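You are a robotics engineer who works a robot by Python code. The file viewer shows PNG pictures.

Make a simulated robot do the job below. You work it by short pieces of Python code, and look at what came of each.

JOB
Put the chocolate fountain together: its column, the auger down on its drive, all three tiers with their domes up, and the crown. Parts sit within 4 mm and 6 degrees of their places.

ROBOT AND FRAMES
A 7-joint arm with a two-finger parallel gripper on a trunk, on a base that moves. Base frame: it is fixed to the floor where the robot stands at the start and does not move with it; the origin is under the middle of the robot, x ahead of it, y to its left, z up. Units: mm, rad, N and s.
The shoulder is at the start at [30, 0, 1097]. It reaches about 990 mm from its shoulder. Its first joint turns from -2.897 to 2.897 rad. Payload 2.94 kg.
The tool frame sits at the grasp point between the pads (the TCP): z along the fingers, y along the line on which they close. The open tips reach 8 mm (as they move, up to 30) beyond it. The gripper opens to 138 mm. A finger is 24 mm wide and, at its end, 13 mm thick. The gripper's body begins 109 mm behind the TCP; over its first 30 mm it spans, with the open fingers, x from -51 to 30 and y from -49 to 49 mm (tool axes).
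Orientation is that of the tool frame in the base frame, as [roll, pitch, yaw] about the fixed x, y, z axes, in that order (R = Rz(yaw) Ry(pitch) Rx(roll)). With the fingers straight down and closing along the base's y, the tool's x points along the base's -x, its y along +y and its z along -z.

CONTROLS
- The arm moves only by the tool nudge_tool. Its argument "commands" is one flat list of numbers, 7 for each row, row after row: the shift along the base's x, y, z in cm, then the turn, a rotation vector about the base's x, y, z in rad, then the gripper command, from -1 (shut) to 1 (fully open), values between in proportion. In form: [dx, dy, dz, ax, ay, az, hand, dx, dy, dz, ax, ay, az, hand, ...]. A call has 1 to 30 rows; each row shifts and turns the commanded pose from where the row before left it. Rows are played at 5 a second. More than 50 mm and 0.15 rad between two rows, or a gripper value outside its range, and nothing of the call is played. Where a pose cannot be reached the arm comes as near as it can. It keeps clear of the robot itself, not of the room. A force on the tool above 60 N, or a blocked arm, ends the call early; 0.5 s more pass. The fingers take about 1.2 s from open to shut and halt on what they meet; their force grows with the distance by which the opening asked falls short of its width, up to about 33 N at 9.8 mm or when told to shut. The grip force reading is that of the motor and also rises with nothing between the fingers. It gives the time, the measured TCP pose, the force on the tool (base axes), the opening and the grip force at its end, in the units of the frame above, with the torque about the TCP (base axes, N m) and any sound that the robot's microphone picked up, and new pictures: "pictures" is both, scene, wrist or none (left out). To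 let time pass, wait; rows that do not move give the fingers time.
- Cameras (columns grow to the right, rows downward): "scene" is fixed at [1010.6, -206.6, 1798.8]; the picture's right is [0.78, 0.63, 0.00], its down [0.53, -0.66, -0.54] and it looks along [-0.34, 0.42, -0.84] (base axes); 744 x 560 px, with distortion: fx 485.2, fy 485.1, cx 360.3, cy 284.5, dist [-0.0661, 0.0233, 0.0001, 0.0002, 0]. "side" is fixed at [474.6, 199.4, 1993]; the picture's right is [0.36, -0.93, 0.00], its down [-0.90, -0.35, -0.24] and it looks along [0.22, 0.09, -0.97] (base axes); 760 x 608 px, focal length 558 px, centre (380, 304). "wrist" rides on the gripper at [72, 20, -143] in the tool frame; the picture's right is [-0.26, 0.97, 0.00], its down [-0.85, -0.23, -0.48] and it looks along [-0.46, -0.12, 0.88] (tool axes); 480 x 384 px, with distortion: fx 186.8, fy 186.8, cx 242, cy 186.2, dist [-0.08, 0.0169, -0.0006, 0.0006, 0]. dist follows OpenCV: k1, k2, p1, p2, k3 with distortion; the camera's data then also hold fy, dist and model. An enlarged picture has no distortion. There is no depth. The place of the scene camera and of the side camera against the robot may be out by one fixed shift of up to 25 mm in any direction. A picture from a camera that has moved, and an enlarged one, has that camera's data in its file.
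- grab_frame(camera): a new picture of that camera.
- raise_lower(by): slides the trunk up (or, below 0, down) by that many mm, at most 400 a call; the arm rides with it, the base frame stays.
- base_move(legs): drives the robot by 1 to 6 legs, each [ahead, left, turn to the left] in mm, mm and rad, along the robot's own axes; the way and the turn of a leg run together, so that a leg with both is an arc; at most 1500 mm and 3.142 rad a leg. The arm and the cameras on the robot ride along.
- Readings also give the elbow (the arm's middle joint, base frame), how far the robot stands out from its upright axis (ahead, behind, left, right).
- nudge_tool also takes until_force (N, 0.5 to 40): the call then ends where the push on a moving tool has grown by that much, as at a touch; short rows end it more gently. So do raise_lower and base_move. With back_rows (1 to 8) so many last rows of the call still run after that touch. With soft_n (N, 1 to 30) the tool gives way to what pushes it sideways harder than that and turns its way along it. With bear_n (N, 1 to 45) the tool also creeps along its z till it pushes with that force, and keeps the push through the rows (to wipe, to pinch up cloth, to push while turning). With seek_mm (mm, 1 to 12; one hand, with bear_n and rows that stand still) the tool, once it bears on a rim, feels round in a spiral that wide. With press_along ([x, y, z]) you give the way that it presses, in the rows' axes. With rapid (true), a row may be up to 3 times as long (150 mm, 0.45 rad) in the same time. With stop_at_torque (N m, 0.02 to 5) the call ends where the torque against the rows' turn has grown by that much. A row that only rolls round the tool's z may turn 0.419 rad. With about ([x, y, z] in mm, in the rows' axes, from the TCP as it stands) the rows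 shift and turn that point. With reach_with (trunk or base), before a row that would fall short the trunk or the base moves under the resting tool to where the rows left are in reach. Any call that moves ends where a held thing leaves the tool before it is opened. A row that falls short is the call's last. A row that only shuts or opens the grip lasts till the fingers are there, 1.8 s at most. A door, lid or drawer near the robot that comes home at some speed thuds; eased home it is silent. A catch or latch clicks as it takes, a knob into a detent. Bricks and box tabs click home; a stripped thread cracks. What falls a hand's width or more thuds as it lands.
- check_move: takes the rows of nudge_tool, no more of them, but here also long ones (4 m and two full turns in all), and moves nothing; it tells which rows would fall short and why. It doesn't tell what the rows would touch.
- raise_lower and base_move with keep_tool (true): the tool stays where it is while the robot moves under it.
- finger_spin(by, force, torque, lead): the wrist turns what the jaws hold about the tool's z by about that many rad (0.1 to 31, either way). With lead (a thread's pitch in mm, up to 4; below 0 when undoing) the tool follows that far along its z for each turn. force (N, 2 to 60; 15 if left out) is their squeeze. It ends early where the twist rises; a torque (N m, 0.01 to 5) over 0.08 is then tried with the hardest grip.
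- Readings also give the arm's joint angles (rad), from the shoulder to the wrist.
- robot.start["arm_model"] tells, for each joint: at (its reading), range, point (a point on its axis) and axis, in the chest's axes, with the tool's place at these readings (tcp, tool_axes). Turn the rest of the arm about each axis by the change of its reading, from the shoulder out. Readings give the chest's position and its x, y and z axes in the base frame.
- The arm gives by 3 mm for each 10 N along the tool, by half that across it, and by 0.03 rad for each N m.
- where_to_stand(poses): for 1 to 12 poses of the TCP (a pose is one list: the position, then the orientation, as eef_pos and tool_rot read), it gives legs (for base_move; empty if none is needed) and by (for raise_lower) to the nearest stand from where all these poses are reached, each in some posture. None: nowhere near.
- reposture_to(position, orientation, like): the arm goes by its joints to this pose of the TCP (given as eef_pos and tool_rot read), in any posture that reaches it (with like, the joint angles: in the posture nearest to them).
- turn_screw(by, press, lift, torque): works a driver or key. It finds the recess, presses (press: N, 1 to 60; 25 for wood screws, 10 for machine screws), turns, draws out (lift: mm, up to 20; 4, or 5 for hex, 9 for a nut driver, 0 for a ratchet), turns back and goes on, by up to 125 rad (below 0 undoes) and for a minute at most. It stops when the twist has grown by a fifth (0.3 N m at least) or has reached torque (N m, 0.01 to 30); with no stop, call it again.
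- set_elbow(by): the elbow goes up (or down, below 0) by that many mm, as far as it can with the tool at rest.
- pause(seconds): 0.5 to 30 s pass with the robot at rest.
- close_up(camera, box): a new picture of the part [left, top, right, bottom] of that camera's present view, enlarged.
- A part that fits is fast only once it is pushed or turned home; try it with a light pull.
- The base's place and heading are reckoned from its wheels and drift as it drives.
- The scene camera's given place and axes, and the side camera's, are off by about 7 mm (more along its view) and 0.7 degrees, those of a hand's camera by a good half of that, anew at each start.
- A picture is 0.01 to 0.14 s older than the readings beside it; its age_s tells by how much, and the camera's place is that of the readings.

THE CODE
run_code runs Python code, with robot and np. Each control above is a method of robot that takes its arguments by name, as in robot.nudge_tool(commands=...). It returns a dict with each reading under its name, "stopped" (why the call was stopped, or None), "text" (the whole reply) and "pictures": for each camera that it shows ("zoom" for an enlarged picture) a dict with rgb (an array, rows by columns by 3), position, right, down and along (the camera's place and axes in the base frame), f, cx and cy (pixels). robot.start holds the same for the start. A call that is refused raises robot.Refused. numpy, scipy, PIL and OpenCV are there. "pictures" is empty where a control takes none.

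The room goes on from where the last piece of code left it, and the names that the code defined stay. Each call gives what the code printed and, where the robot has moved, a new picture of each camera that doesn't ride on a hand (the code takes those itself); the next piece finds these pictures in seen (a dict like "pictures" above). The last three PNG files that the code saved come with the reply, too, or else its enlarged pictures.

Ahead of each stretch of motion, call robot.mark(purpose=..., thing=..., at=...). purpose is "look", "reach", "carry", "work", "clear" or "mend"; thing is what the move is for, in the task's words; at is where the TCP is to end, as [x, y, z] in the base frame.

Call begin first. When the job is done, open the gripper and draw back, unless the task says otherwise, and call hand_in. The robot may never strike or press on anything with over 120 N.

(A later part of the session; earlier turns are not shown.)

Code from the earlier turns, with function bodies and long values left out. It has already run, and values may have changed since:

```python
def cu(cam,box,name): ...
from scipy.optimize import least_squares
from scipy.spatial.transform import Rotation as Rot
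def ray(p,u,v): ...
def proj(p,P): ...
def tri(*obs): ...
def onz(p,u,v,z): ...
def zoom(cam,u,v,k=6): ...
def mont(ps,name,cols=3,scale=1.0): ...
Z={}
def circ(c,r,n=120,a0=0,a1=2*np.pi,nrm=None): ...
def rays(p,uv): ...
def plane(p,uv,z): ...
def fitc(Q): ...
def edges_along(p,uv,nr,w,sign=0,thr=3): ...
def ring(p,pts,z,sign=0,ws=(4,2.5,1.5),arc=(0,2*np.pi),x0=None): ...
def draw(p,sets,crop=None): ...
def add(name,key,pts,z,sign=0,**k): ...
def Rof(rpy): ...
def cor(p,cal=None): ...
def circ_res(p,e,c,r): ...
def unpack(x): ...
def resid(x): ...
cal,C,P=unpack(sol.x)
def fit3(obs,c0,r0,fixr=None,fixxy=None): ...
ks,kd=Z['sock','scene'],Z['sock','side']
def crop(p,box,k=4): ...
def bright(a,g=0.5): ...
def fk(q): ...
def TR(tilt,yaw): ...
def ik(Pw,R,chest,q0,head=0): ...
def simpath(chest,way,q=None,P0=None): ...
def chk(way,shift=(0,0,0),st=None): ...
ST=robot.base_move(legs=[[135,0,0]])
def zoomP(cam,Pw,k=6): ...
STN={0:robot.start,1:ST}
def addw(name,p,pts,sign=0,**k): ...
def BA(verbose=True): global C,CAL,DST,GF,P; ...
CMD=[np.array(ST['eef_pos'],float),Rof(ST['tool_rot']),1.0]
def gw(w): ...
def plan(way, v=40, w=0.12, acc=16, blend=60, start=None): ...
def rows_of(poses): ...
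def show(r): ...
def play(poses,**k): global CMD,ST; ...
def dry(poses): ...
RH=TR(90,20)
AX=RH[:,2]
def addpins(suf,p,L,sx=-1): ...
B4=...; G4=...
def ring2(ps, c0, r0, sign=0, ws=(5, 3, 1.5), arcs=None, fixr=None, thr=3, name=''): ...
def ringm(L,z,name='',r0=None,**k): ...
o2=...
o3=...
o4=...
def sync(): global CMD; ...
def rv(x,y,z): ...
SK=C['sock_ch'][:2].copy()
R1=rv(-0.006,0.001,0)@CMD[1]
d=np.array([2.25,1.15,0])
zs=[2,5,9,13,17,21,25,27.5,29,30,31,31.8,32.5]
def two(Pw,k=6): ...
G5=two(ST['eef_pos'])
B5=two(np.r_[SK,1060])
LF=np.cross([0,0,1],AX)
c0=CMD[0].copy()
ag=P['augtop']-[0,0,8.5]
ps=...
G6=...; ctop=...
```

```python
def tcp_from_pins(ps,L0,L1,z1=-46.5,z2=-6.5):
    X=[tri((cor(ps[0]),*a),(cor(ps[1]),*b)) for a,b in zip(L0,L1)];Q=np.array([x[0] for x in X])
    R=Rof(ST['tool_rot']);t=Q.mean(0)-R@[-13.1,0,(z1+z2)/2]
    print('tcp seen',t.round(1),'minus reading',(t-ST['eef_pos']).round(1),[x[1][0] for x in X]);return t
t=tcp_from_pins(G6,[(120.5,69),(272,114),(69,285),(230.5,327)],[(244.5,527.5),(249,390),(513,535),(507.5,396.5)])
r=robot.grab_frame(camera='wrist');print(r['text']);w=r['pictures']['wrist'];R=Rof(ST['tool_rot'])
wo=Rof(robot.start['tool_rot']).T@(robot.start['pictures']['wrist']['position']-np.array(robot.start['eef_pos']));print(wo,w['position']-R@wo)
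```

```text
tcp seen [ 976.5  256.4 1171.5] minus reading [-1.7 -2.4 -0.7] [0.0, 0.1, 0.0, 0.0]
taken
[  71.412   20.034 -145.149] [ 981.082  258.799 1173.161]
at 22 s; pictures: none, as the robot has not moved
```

```python
CMD[0]=t.copy()
ps=plan([(ag-AX*13,RH,gw(34))],v=24,acc=10)
play(ps+[(ps[-1][0],RH,gw(20)),(ps[-1][0],RH,-1)])
G7=two(ag-AX*20)
mont(G7,'m1.png',2)
```

```text
t 24.9 stop None pos [1020.9, 268.1, 1175.1] err [ 2.8 -1.1  1. ] [ 0.8  1.6 -5.1] F [-0.7, -0.6, 0.5] T [0.02, -0.02, -0.01] grip 12.2 32.1 q [-0.677, 0.993, -0.759, 1.178, -0.232, -0.539, 0.82] chest [135.8, -0.7, 1097.4]
    {'mean force': [0.11, -0.04, 0.09], "joints allow a turn about the tool's z of": [5.76, -5.585]}
at 25 s; pictures: scene, side, m1.png
```

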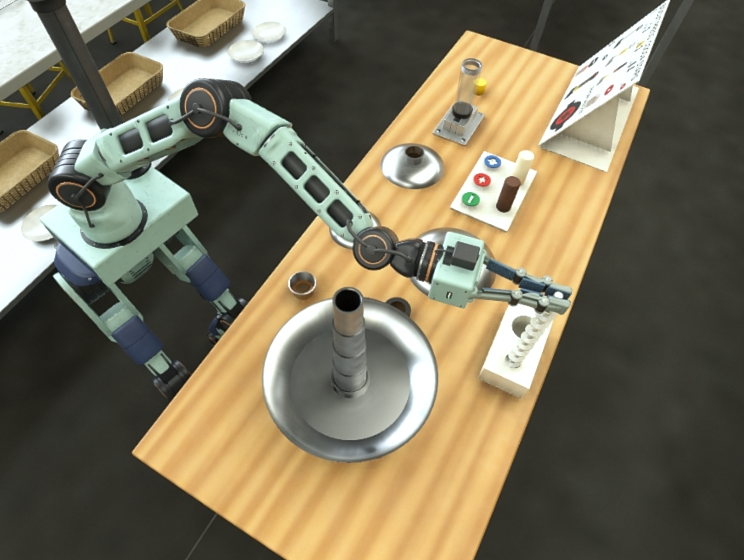

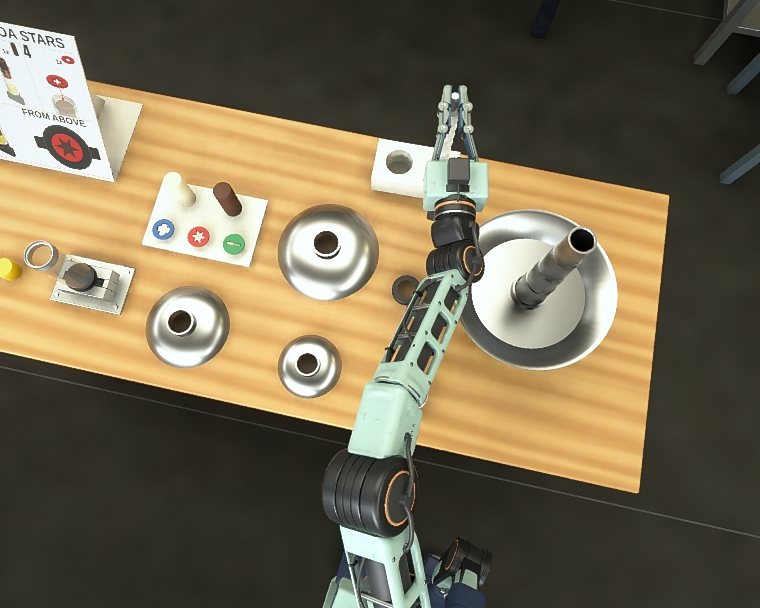

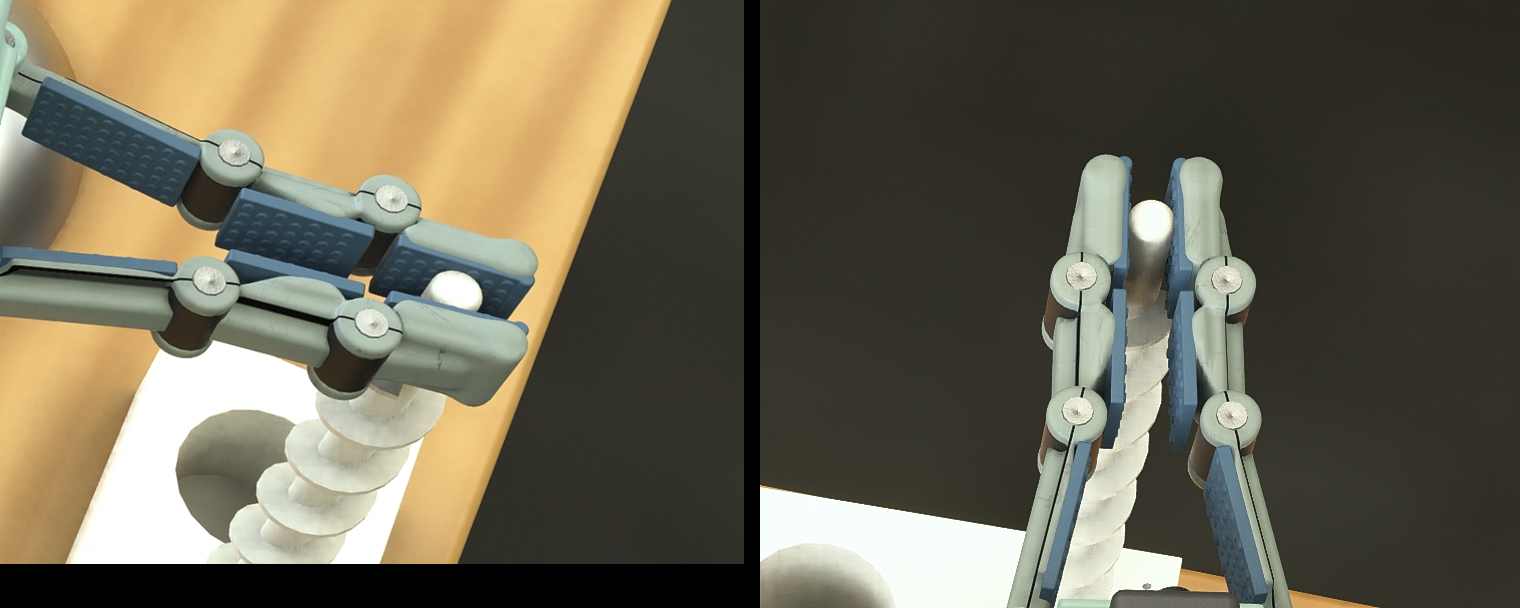

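```python
t=tcp_from_pins(G7,[(234.5,152),(392,198.5),(209,281),(372,323.5)],[(317,411),(321.5,276),(472,415),(466.5,279.5)],-46.5,-6.5)
at=tri((cor(G7[0]),456,292),(cor(G7[1]),391,221));print('auger top',at)
c0=CMD[0].copy();over=c0+np.r_[ctop[:2]-at[0][:2],1286-884]
ps=plan([(c0+[0,0,110],None,None,45),([950,185,1500],None,None,120),(over+[35,40,16],None,None,30),(over,None,None)],v=36,acc=10)
if dry(ps):
    robot.mark(purpose='carry',thing='auger',at=(over-[0,0,289]).round().tolist())
    play(ps+[ps[-1]]*2)
    B8=two(np.r_[ctop[:2],1305]);A8=two(np.r_[ctop[:2],1440],2.2)
    mont(B8+A8,'m1.png',2)
```

```text
tcp seen [1017.6  266.9 1174.4] minus reading [-3.3 -1.2 -0.7] [0.0, 0.1, 0.1, 0.1]
auger top (array([1030.3,  271.5, 1182.8]), [0.1, 0.1])
20 rows: every row is in reach
t 29.4 stop None pos [817.8, 28.5, 1576.9] err [ 3.8 -0.9  0.8] [-0.7  3.7 -0.9] F [-0.2, 0.2, -0.1] T [0.0, 0.02, -0.03] grip 12.1 32.7 q [-0.374, 0.129, -0.632, 1.192, -1.888, -0.639, 2.049] chest [135.9, -0.7, 1097.3]
    {'mean force': [-0.18, 0.18, -0.58], "joints allow a turn about the tool's z of": [0.873, -5.061]}
at 29 s; pictures: scene, side, m1.png
```

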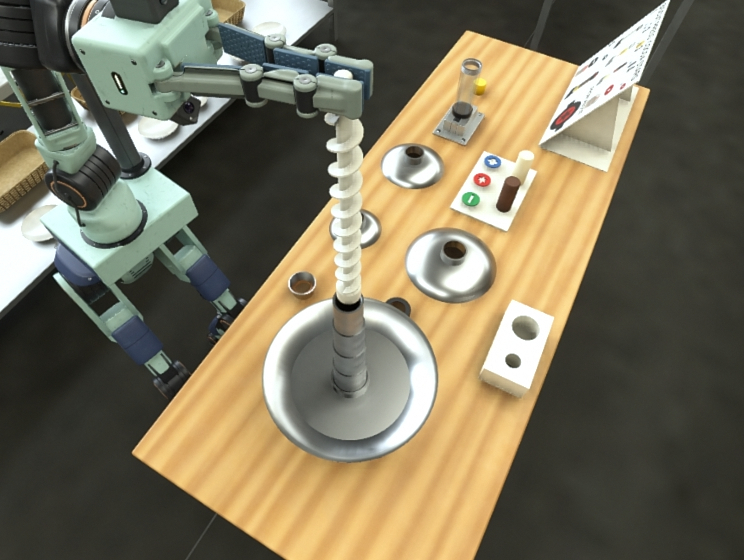

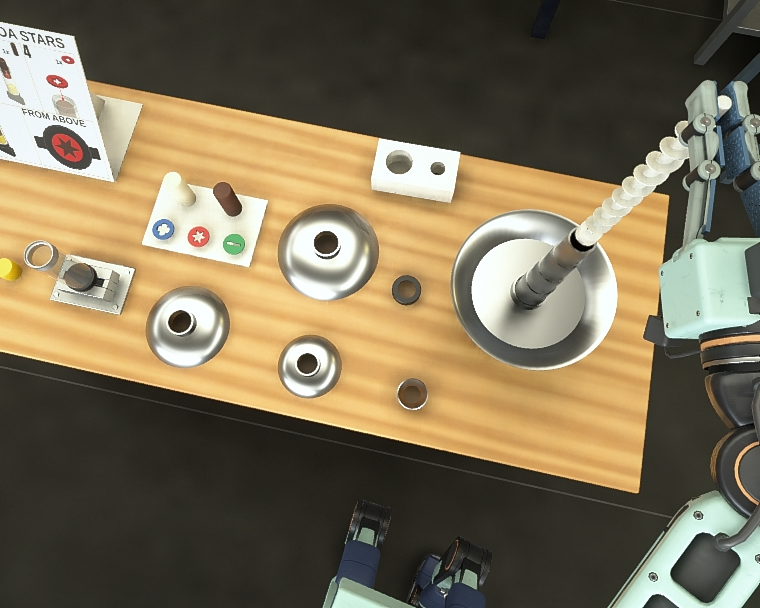

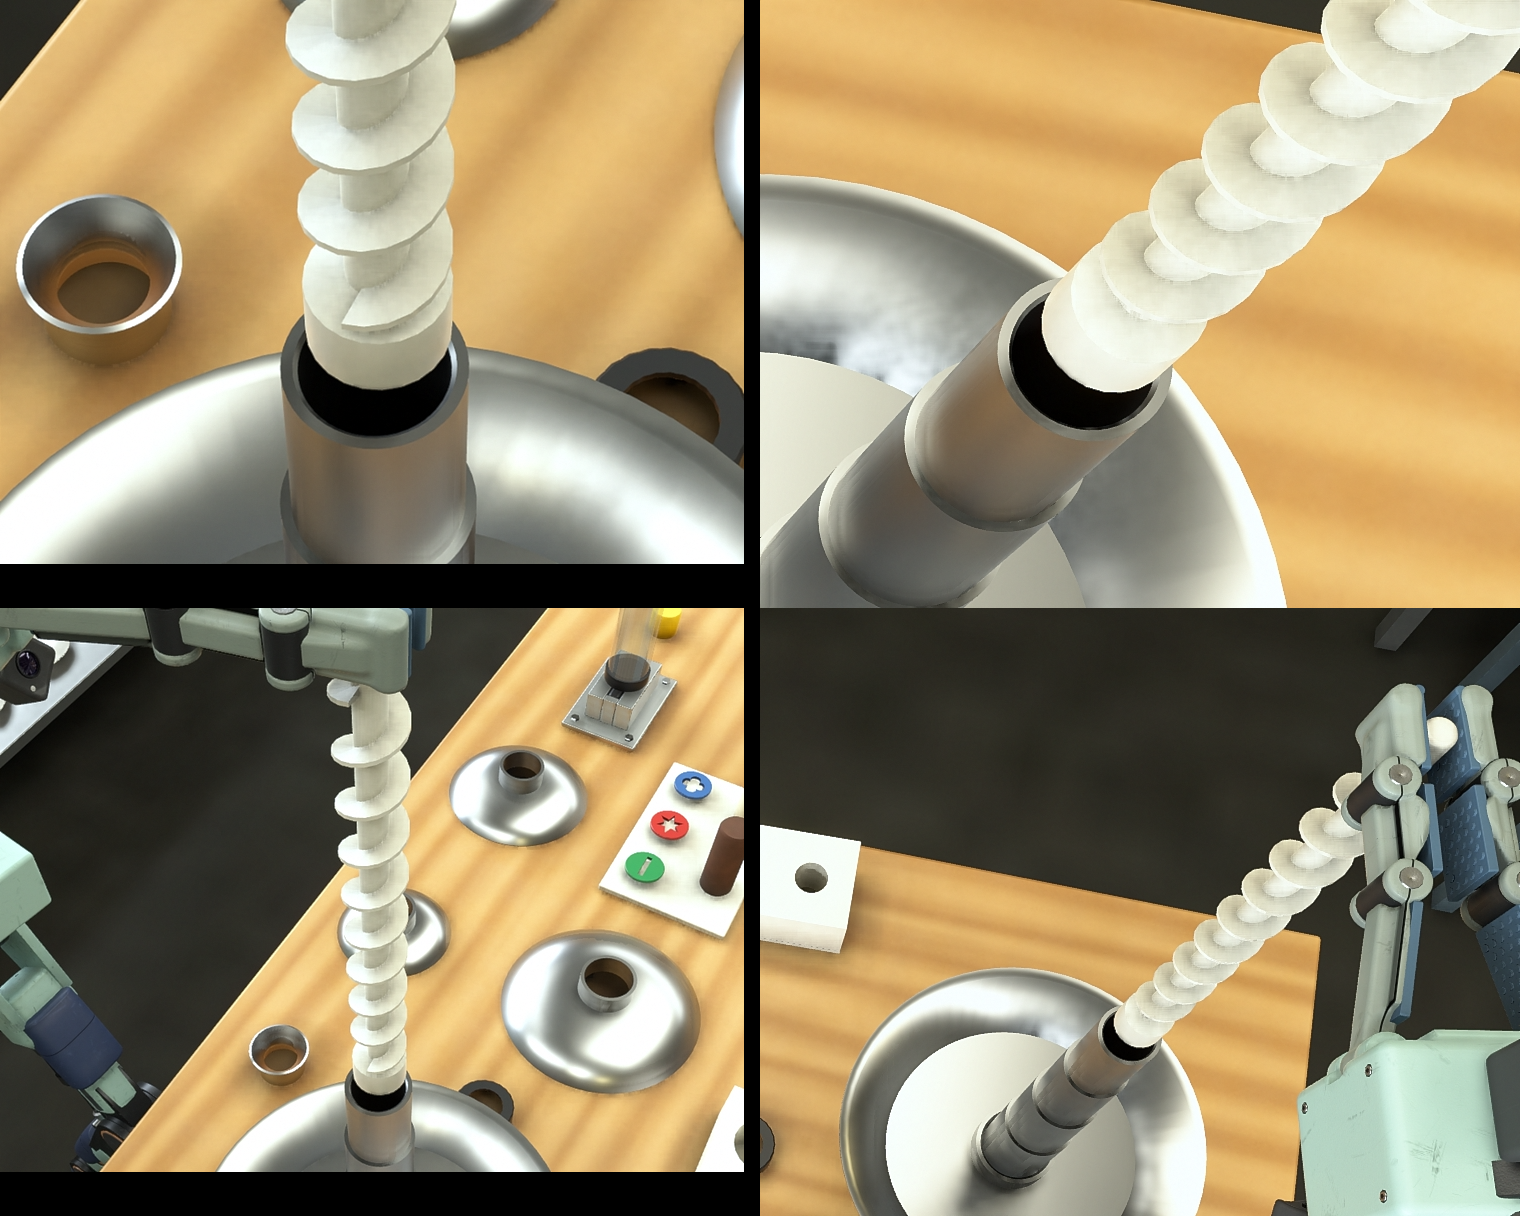

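```python
ab,o=ringm([(B8[0],[(308,348),(335,378),(378,389),(420,378),(447,350)]),(B8[1],[(282,320),(295,357),(325,383),(362,392),(405,380)])],1286,'auger foot',arcs=75,sign=-1,ws=(3,1.5))
ct,o2=ring2(B8,ctop[:3],19.5,name='column top',arcs=90,ws=(2.5,1.5))
T8=two(np.r_[ctop[:2],1584],6)
mont(T8,'m1.png',2)
```

```text
auger foot [ 826.98   32.37 1288.05   14.79] inl 160 / [80, 80] rms 0.33
column top [ 826.18   31.74 1271.98   19.46] inl 147 / [80, 68] rms 0.28
at 29 s; pictures: m1.png
```

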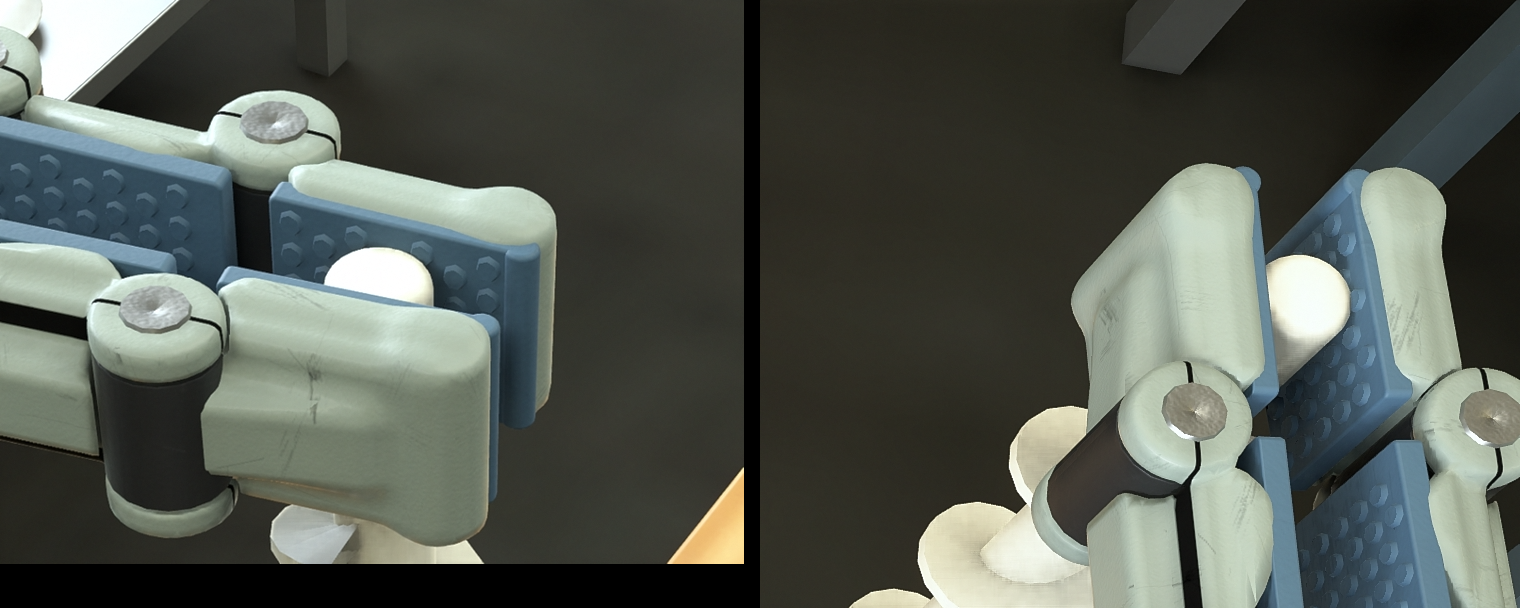

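```python
at=tri((cor(T8[0]),378,283),(cor(T8[1]),545,298));print(at)
pp=[tri((cor(T8[0]),274,121),(cor(T8[1]),435,411)),tri((cor(T8[0]),155,308),(cor(T8[1]),734,418))];print(pp)
m=(pp[0][0]+pp[1][0])/2;print('pin mid',m,'-> shaft',m+AX*19.9,'yaw',np.degrees(np.arctan2(*(pp[0][0]-pp[1][0])[1::-1]))-90)
fe=plane(cor(B8[0]),[(343,321),(359,291)],1288+22);print(fe,np.degrees(np.arctan2(*(fe[0]-fe[1])[1::-1])),np.degrees(np.arctan2(*(fe[0]-ab[:3])[1::-1])),np.linalg.norm((fe[0]-ab[:3])[:2]))
q=plane(cor(ks),np.array([(160,272),(352,375),(466,195),(272,88)])/8+[335,255],1013);print(np.degrees(np.arctan2(*(np.roll(q,1,0)-q)[:,1::-1].T))%90)
print('drive top',tri((cor(ks),335+309/8,255+199/8),(cor(kd),340+371/8,265+255/8)))
```

```text
(array([ 827. ,   31.4, 1584.7]), [0.2, 0.2])
[(array([ 801.4,   42.8, 1589.4]), [0.2, 0.2]), (array([ 814.6,    6.5, 1589.4]), [0.2, 0.2])]
pin mid [ 808.     24.65 1589.4 ] -> shaft [ 826.7     31.456 1589.4  ] yaw 19.983106521900055
[[ 829.403   19.008 1310.   ]
 [ 827.505   26.188 1310.   ]] -75.18741702960804 -79.72875013628716 13.582969398740275
[9.057 9.329 7.802 8.508]
drive top (array([ 825.9,   32.2, 1015.3]), [0.0, 0.0])
at 29 s; pictures: none, as the robot has not moved
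```

```python
c0=CMD[0].copy();Rz=rv(0,0,np.radians(-1.6));R1=rv(-0.002,0,0)@Rz@CMD[1]
d=np.array([-0.8,0,0])+(AX*13.4-Rz@AX*13.4)
ps=[(c0+d*min(1,(i+1)/2)-[0,0,z],R1,-1) for i,z in enumerate([4,9,14,19,24,29])]
play(ps,until_force=6)
if ST['stopped'] is None:
    ps=plan([(c0+d+[0.1,0.3,-264],None,None)],v=18,acc=7)
    play(ps+[ps[-1]]*2)
T9=two(np.array(ST['eef_pos'])-[0,0,10],6);mont(T9,'m1.png',2)
```

```text
t 31.0 stop None pos [816.8, 29.1, 1546.7] err [ 3.7 -0.7 -0.4] [-3.6  1.3 -1.1] F [0.2, -0.4, -1.3] T [-0.03, 0.0, 0.01] grip 12.1 32.4 q [-0.408, 0.075, -0.599, 1.337, -1.834, -0.531, 1.916] chest [135.9, -0.7, 1097.3]
    {"joints allow a turn about the tool's z of": [1.047, -4.887]}
t 34.7 stop None pos [814.4, 29.9, 1310.6] err [ 1.2 -0.2 -1.5] [-3.7  0.9  1.9] F [-0.1, -0.9, 0.2] T [-0.03, -0.02, 0.0] grip 12.1 32.4 q [-0.37, 0.124, -0.55, 1.97, -0.815, -0.714, 0.742] chest [135.8, -0.8, 1097.3]
    {'mean force': [0.32, 0.02, -0.97], "joints allow a turn about the tool's z of": [2.269, -3.84]}
at 35 s; pictures: scene, side, m1.png
```

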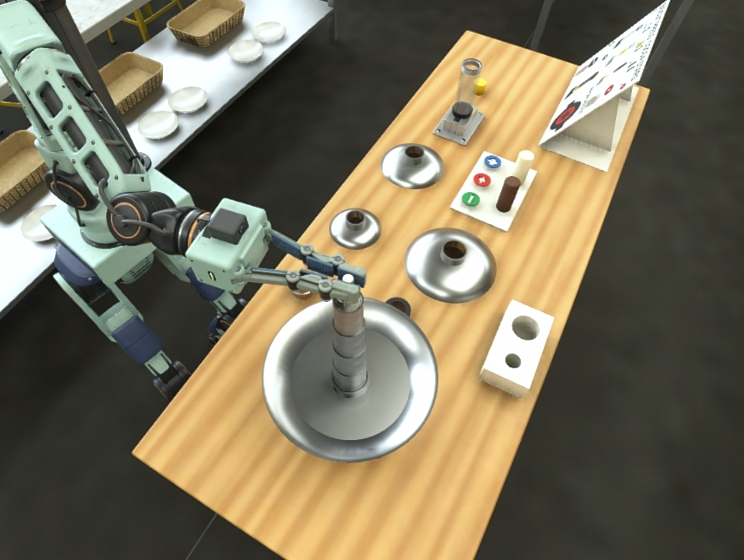

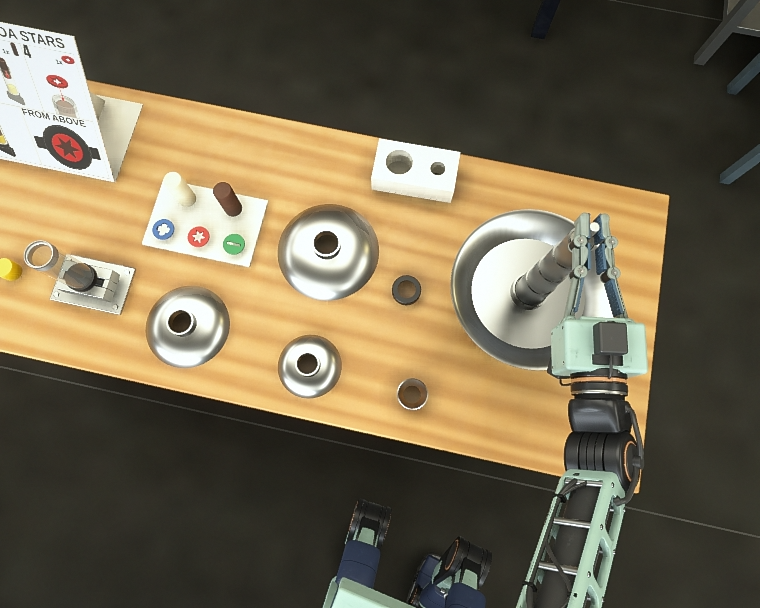

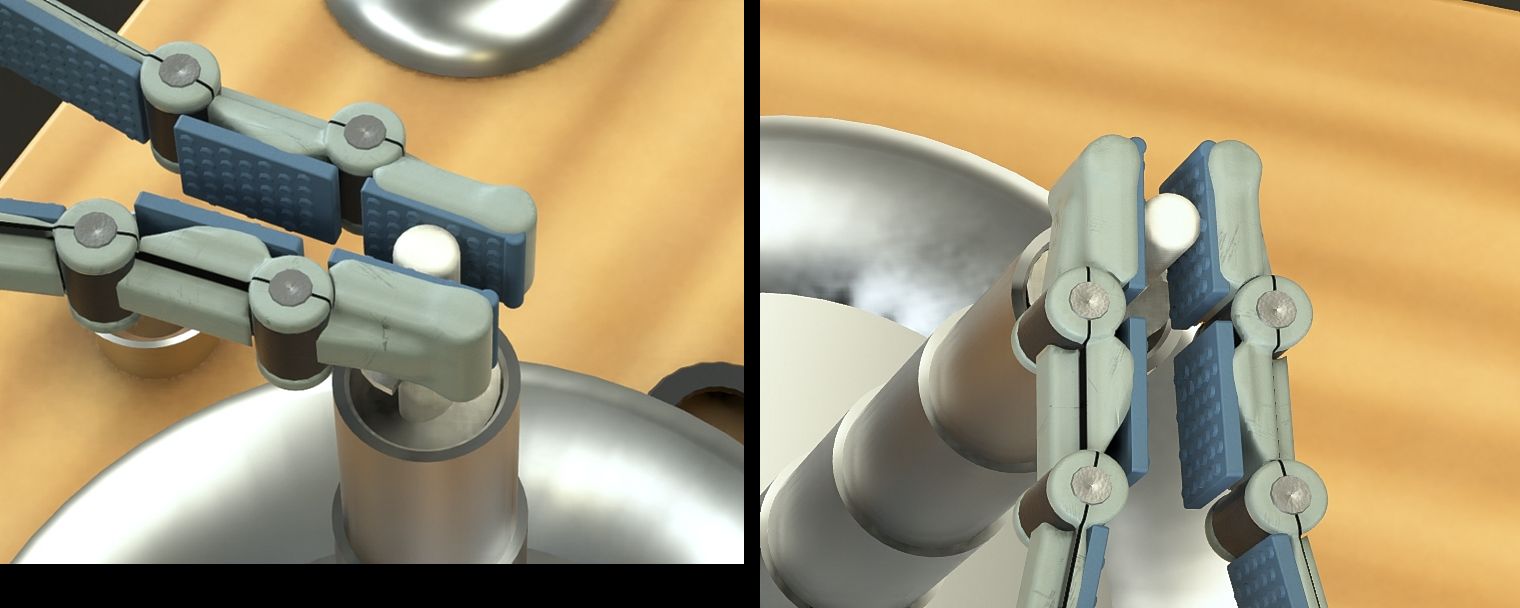

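```python
at=tri((cor(T9[0]),426.5,251),(cor(T9[1]),412,221));print('auger top',at)
t=tcp_from_pins(T9,[(180,70.5),(365,132),(95,230),(291,288)],[(331.5,485),(330,300),(531,494.5),(516,309)])
gap=at[0][2]-296.7-997.0;print('to floor',gap)
c0=CMD[0].copy();d=np.r_[np.clip(ctop[:2]-at[0][:2],-1,1),0]
zs=[2.5,5,6.5,8,9.5,11,13,16,19,gap-4,gap-2.5,gap-1.3,gap-0.4,gap+0.4,gap+1.0]
ps=[(c0+d-[0,0,z],CMD[1],-1) for z in zs]
robot.mark(purpose='work',thing='auger',at=ps[-1][0].round().tolist())
play(ps,until_force=5)
T10=two(np.array(ST['eef_pos'])-[0,0,5],6);w=zoomP('wrist',np.r_[ctop[:2],1280],5);mont(T10+[w],'m1.png',2)
```

```text
auger top (array([ 825.7,   33.3, 1319. ]), [0.1, 0.1])
tcp seen [ 812.8   29.1 1310. ] minus reading [-1.6 -0.8 -0.6] [0.1, 0.1, 0.0, 0.1]
to floor 25.299999999999955
t 37.9 stop None pos [816.0, 28.4, 1288.1] err [ 2.4 -0.7  2.3] [-0.8 -2.5  0.9] F [-0.2, -0.6, 2.2] T [0.08, -0.01, 0.01] grip 12.1 32.8 q [-0.36, 0.161, -0.552, 2.007, -0.761, -0.78, 0.689] chest [135.6, -0.7, 1097.4]
    {"joints allow a turn about the tool's z of": [2.269, -5.585]}
at 38 s; pictures: scene, side, m1.png
```

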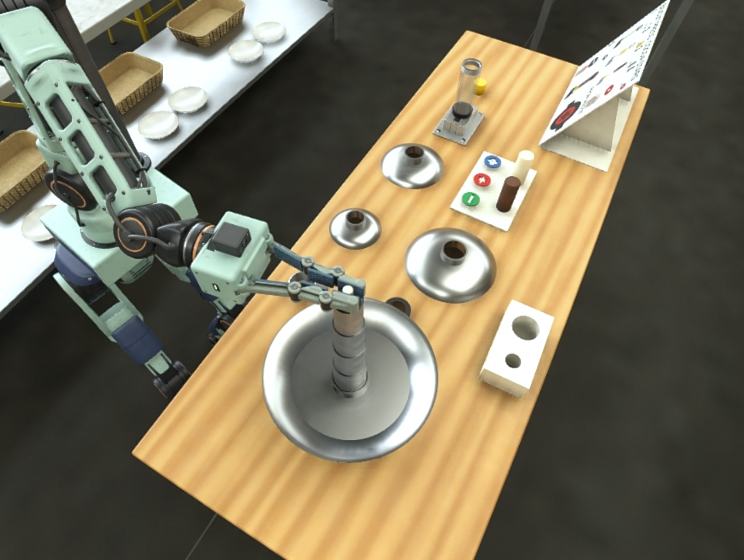

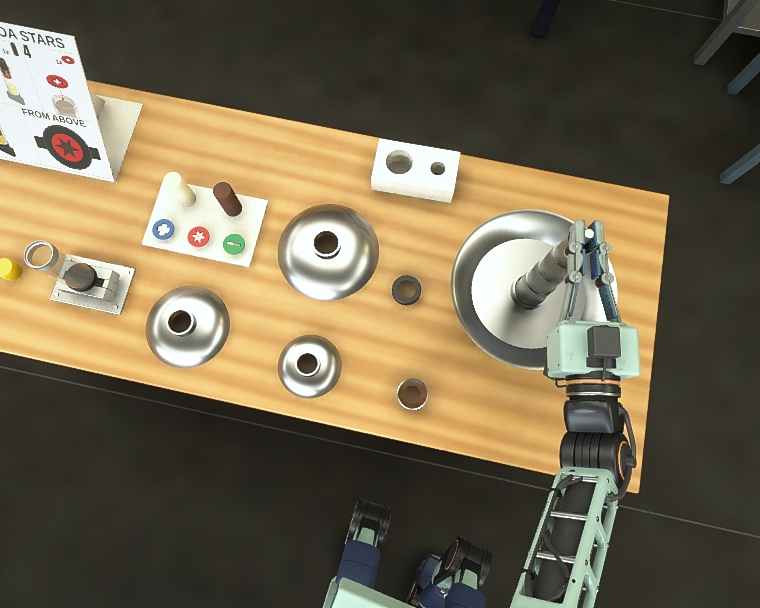

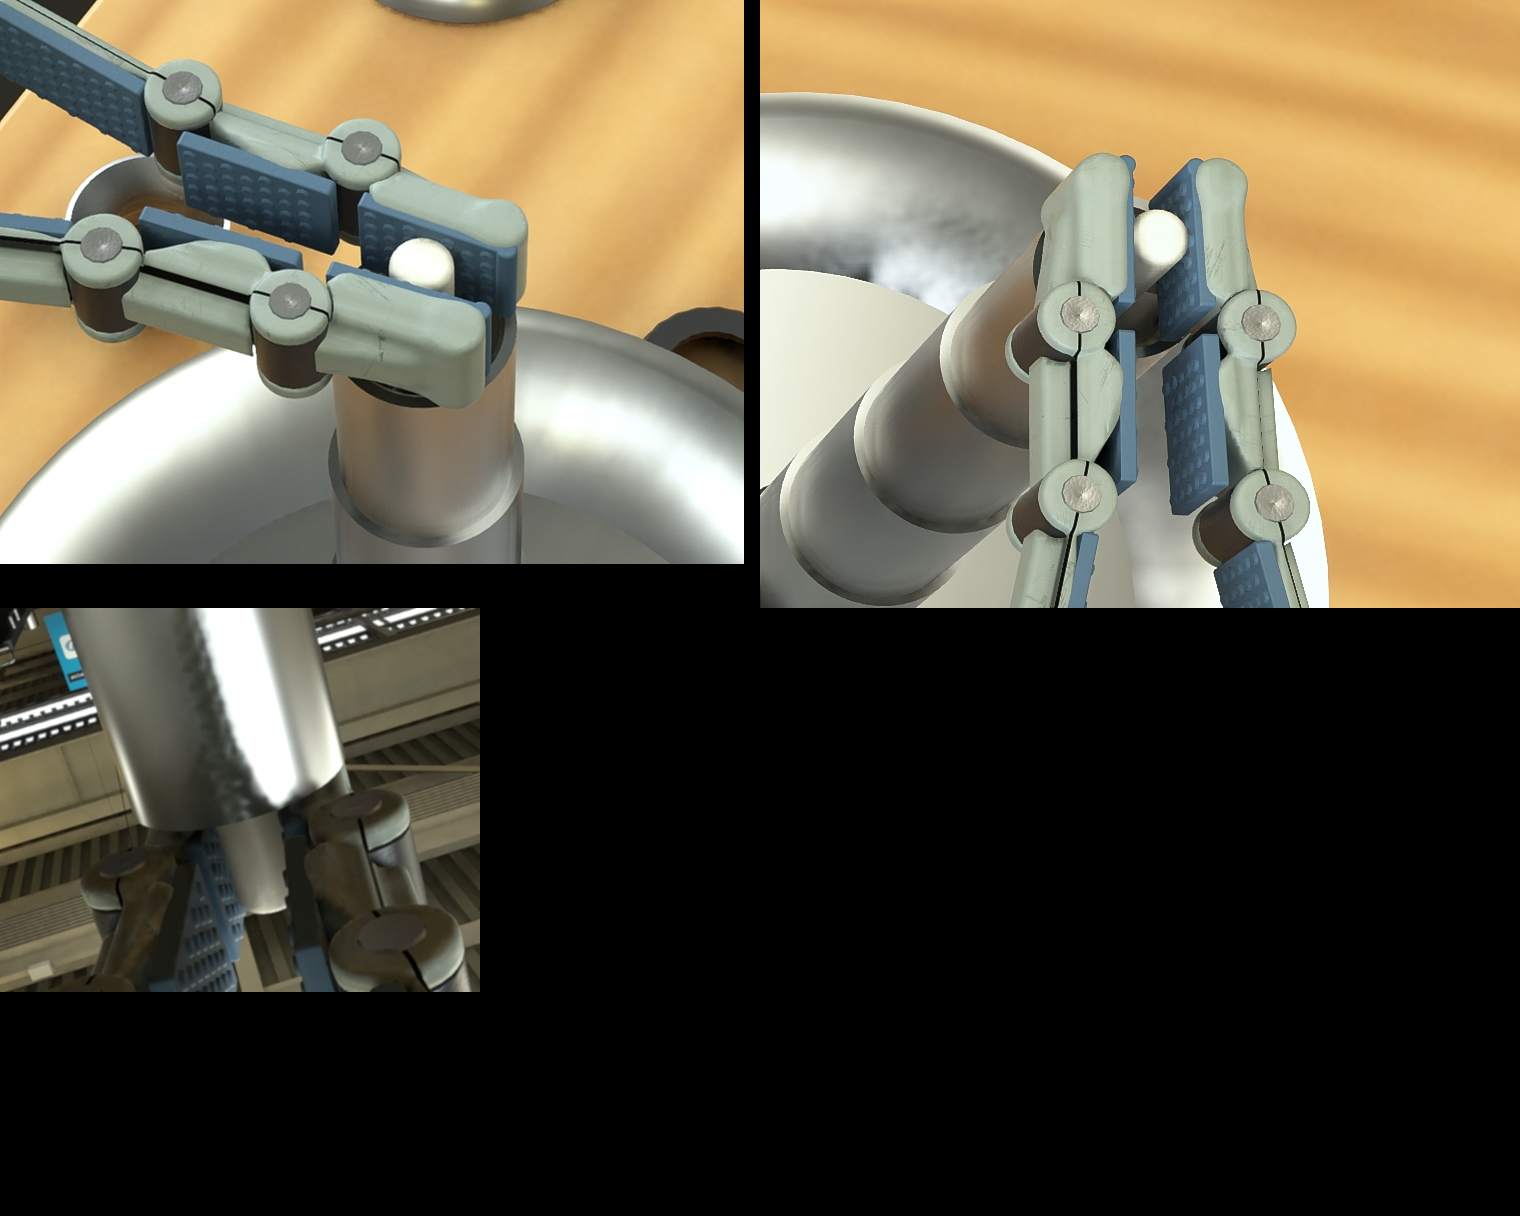

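```python
at=tri((cor(T10[0]),421.5,265),(cor(T10[1]),401,236));print('auger top',at,'foot',at[0][2]-296.7)
t10=tcp_from_pins(T10,[(182,88),(362,148),(101,244),(290,300.5)],[(322,494),(319.5,313.5),(515,502.5),(501,323)])
H={}
L=[Z['large','scene'],Z['large','side']]
H['large_top'],a=ring2(L,C['large_in'][:3],28.4,name='large top',arcs=80,ws=(3,1.5))
H['large_j'],b=ringm([(L[0],[(305,262),(340,296),(380,305),(420,298),(445,278)]),(L[1],[(300,305),(330,339),(380,350),(425,335),(455,295)])],912,'large junction',arcs=65,ws=(3,1.5))
H['large_b'],c=ringm([(L[0],[(325,210),(345,197),(375,192),(410,202),(438,230)]),(L[1],[(303,260),(325,220),(375,201),(415,212),(440,235)])],910,'large bore bottom',arcs=[(130,230),(120,240)],ws=(3,1.5),thr=1.5)
im=[draw(L[i],[o[i][1] for o in (a,b,c)]) for i in (0,1)]
L=[Z['mid','scene'],Z['mid','side']]
H['mid_top'],a=ring2(L,C['mid_in'][:3],25.9,name='mid top',arcs=80,ws=(3,1.5))
H['mid_j'],b=ring2(L,C['mid_in'][:3]-[0,0,C['large_in'][2]-H['large_j'][2]],25.9,name='mid j',arcs=65,ws=(4,1.5))
H['mid_b'],c=ring2(L,C['mid_in'][:3]-[0,0,C['large_in'][2]-H['large_b'][2]],22.4,name='mid b',arcs=[(140,220),(120,240)],ws=(4,1.5),thr=1.5)
L=[Z['small','scene'],Z['small','side']]
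H['small_top'],a=ring2(L,C['small_in'][:3],23.4,name='small top',arcs=80,ws=(3,1.5))
H['small_j'],b=ring2(L,C['small_in'][:3]-[0,0,C['large_in'][2]-H['large_j'][2]],23.4,name='small j',arcs=65,ws=(4,1.5))
H['small_b'],c=ring2(L,C['small_in'][:3]-[0,0,C['large_in'][2]-H['large_b'][2]],19.9,name='small b',arcs=[(140,220),(120,240)],ws=(3,1.5),thr=1.5)
mont(im,'m1.png',2)
```

```text
auger top (array([ 826.3,   31.7, 1296.3]), [0.0, 0.0]) foot 999.5999999999999
tcp seen [ 813.2   27.5 1287.4] minus reading [-2.8 -0.9 -0.7] [0.0, 0.1, 0.0, 0.0]
large top [800.31 425.05 933.03  28.53] inl 151 / [72, 80] rms 0.22
large junction [800.35 425.06 911.84  28.41] inl 144 / [78, 66] rms 0.13
large bore bottom [800.37 425.06 909.87  24.93] inl 160 / [80, 80] rms 0.07
mid top [552.75 626.39 926.46  26.01] inl 142 / [66, 78] rms 0.21
mid j [552.74 626.32 905.45  25.91] inl 133 / [64, 69] rms 0.16
mid b [552.76 626.44 903.24  22.47] inl 160 / [80, 80] rms 0.08
small top [567.28 368.21 920.55  23.55] inl 133 / [57, 78] rms 0.18
small j [567.27 368.25 899.47  23.48] inl 139 / [72, 68] rms 0.19
small b [567.31 368.31 897.34  19.88] inl 160 / [80, 80] rms 0.08
at 38 s; pictures: m1.png
```

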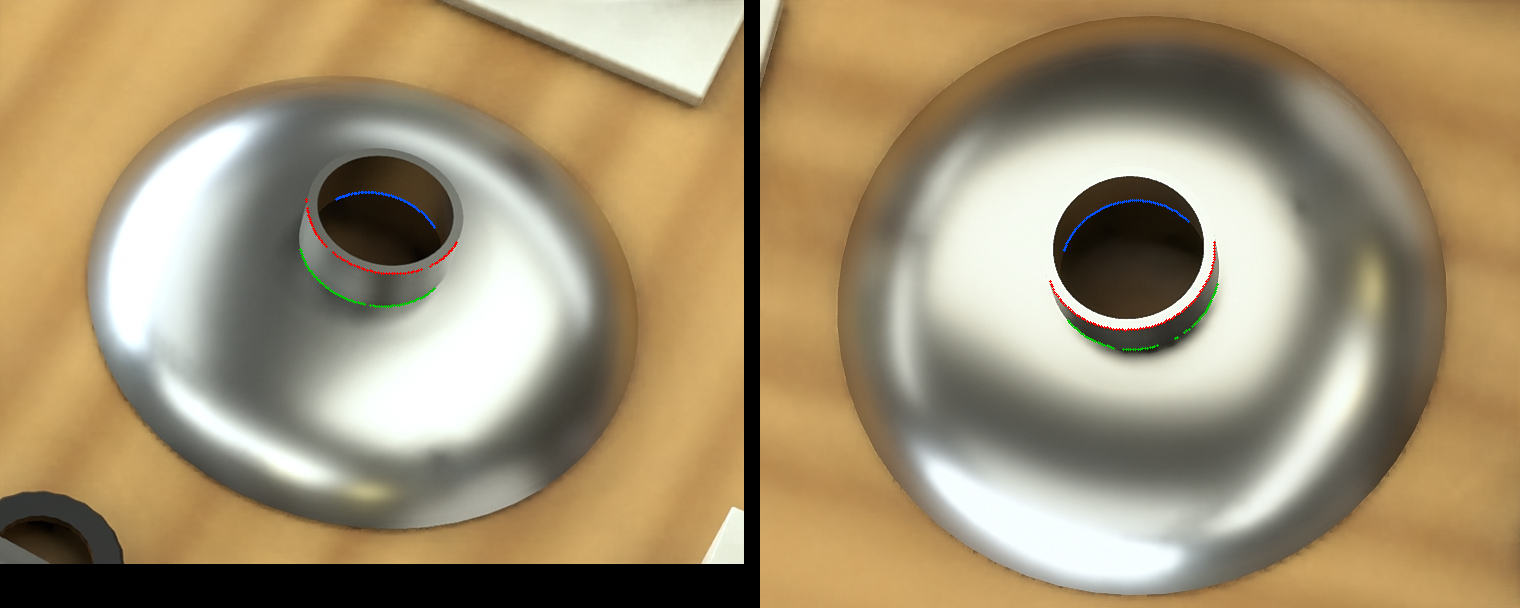

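```python
CMD[0]=t10-[0,0,1.0];c0=CMD[0].copy()
robot.mark(purpose='clear',thing='auger',at=(c0-AX*55).round().tolist())
play([(c0,CMD[1],gw(34))])
TILT=58
def tier_tcp(n,R,tip):
    return np.r_[C[n+'_in'][:2],H[n+'_j'][2]+20.8]-R[:,2]*(tip-15)
RL=TR(TILT,45);gl=tier_tcp('large',RL,28.2)
ps=plan([(c0-AX*70+[0,0,8],RH,gw(44),30),([725,190,1200],TR(74,32),gw(70),110),(gl+[-22,-28,85],RL,gw(80),45),(gl+[0,0,24],RL,gw(80))],v=38,acc=11)
if dry(ps):
    robot.mark(purpose='reach',thing='large tier',at=gl.round().tolist())
    play(ps+[ps[-1]])
    G11=two(np.array(ST['eef_pos'])-RL[:,2]*15);B11=two(np.r_[ctop[:2],1270])
    ctop,_=ring2(B11,ctop[:3],19.5,name='column top',arcs=120,ws=(4,2,1.5))
    mont(G11+B11,'m1.png',2)
```

```text
t 38.7 stop None pos [815.9, 28.0, 1286.4] err [2.7 0.5 0. ] [-1.9  2.8  0.9] F [0.1, -0.1, -0.2] T [0.01, -0.02, 0.0] grip 33.9 0.0 q [-0.36, 0.161, -0.552, 2.005, -0.768, -0.773, 0.693] chest [135.7, -0.7, 1097.3]
    {'mean force': [-0.2, 0.0, 0.69], "joints allow a turn about the tool's z of": [2.269, -5.585]}
20 rows: every row is in reach
t 43.2 stop None pos [793.6, 420.3, 964.7] err [1.1 3.1 1.1] [-2.2  1.  -0.2] F [0.1, -0.1, 0.2] T [0.01, 0.01, 0.0] grip 80.2 0.0 q [-0.674, 0.749, -0.234, 1.655, -0.885, -0.421, 0.826] chest [136.7, -0.4, 1097.6]
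    {"joints allow a turn about the tool's z of": [5.76, -5.236]}
column top [ 826.12   31.73 1272.03   19.48] inl 159 / [79, 80] rms 0.31
at 43 s; pictures: scene, side, m1.png
```

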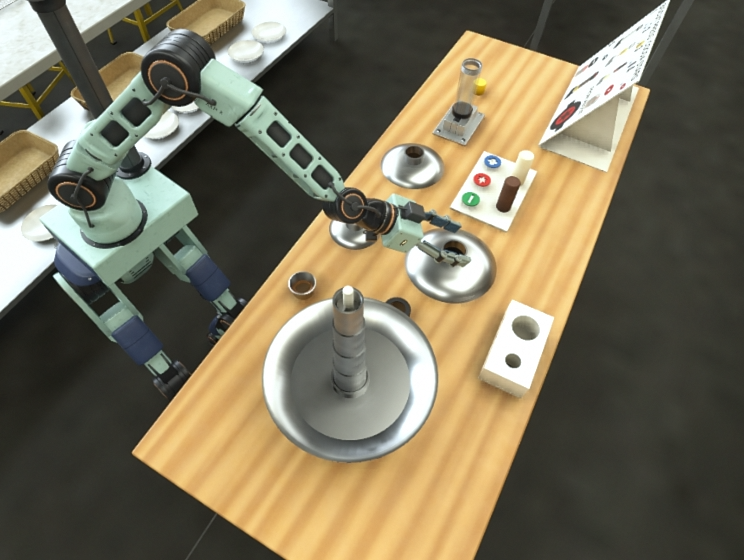

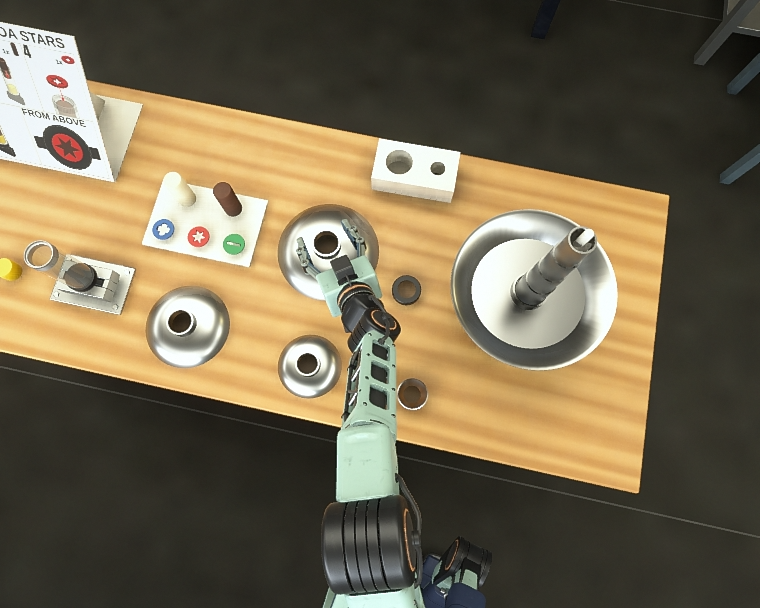

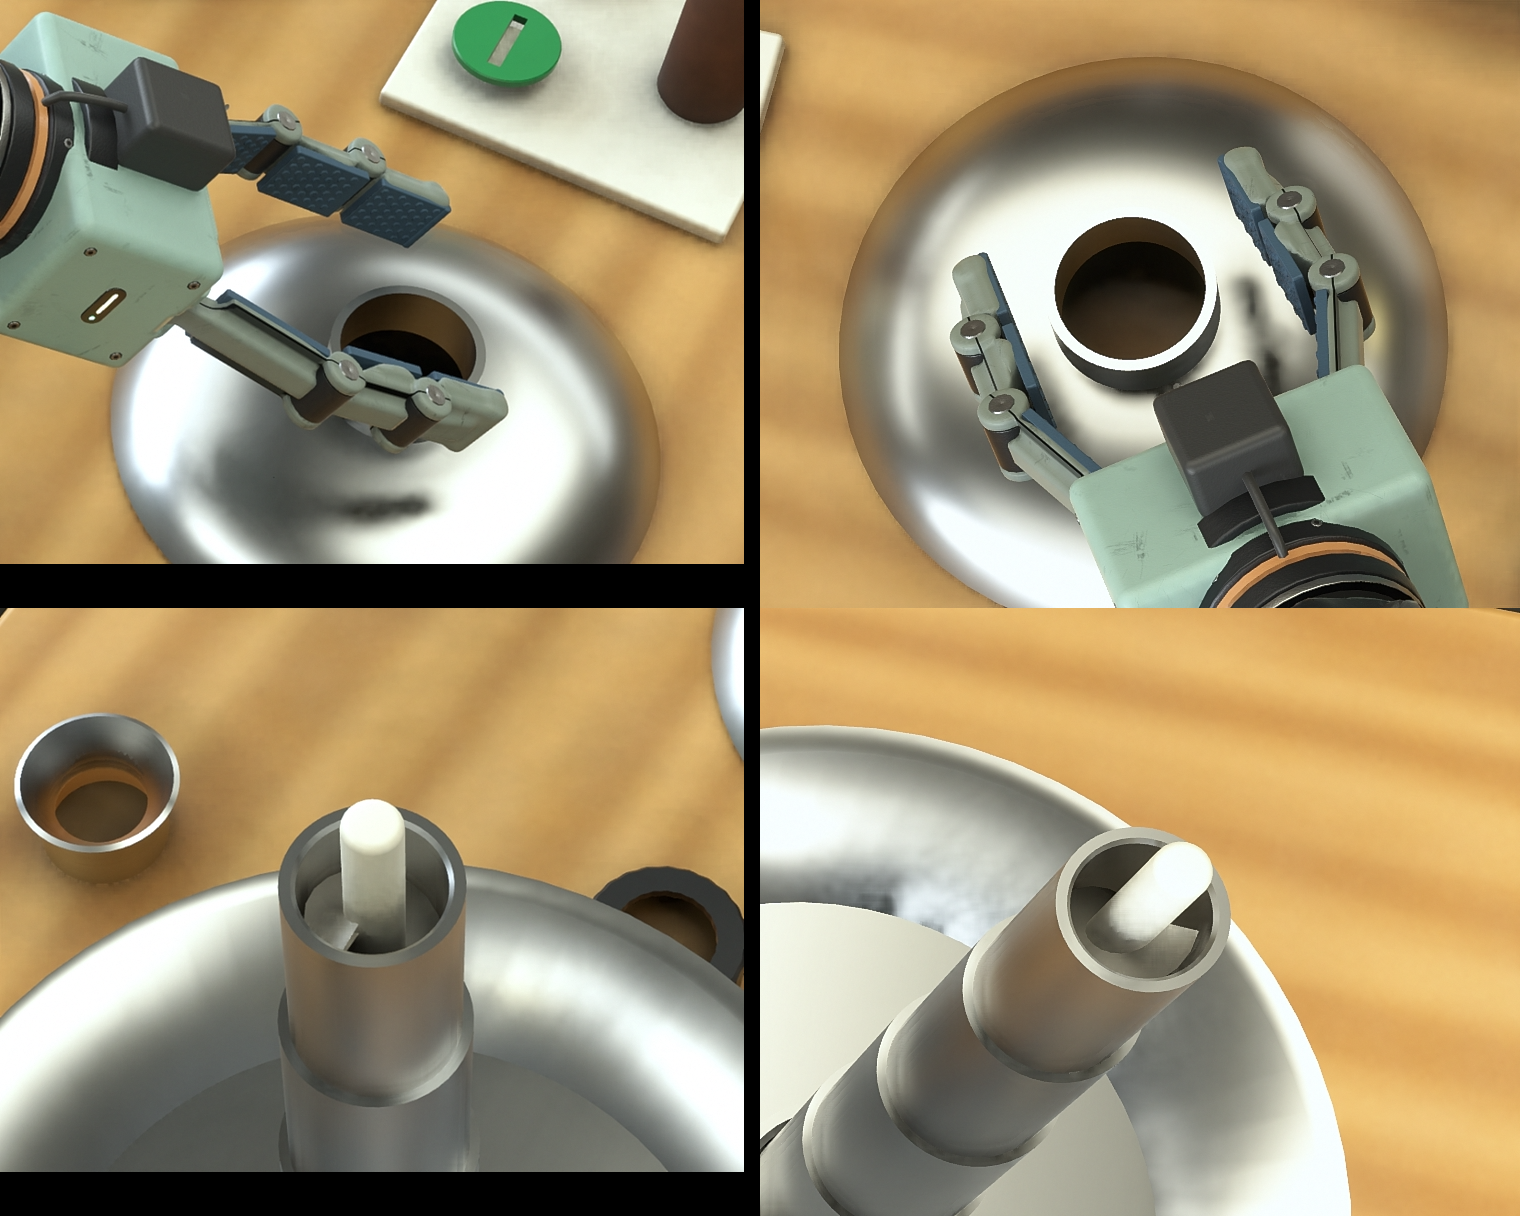

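```python
print('auger top',tri((cor(B11[0]),372.5,219),(cor(B11[1]),426,260)))
def pz(w): return np.interp(w,[12,38,50,60,70,80,100,138],[-46.5,-46.7,-47.7,-48.8,-50.2,-51.8,-56.3,-68.9])
t=tcp_from_pins(G11,[(286,120),(368.5,153),(348.5,369),(434,394)],[(242,404),(216,329),(572.5,267),(530.5,200)],pz(80),pz(80)+40.1)
print(t-CMD[0]);CMD[0]=t.copy()
ps=plan([(gl,RL,gw(74))],v=12,acc=5)
play(ps+[(ps[-1][0],RL,gw(62)),(ps[-1][0],RL,-1)])
G12=two(gl);w=zoomP('wrist',C['large_in'][:3],3)
x,_=ring2(G12,C['large_in'][:3],24.9,sign=1,name='bore')
mont(G12+[w],'m1.png',2)
```

```text
auger top (array([ 826.9,   31.3, 1296.2]), [0.1, 0.1])
tcp seen [795.2 418.2 965.1] minus reading [ 1.6 -2.1  0.4] [0.1, 0.2, 0.2, 0.2]
[2.684 1.059 1.457]
t 45.9 stop None pos [790.8, 416.7, 937.7] err [-1.7 -0.5 -1.9] [-2.3 -0.4 -4.9] F [-0.7, -0.6, -0.5] T [0.0, 0.14, 0.06] grip 56.6 33.0 q [-0.71, 0.799, -0.284, 1.667, -0.801, -0.48, 0.77] chest [136.0, -0.1, 1097.5]
    {'mean force': [-0.1, -0.18, -0.2], "joints allow a turn about the tool's z of": [5.585, -5.236]}
bore [800.44 424.96 932.88  24.84] inl 142 / [62, 80] rms 0.13
at 46 s; pictures: scene, side, m1.png
```

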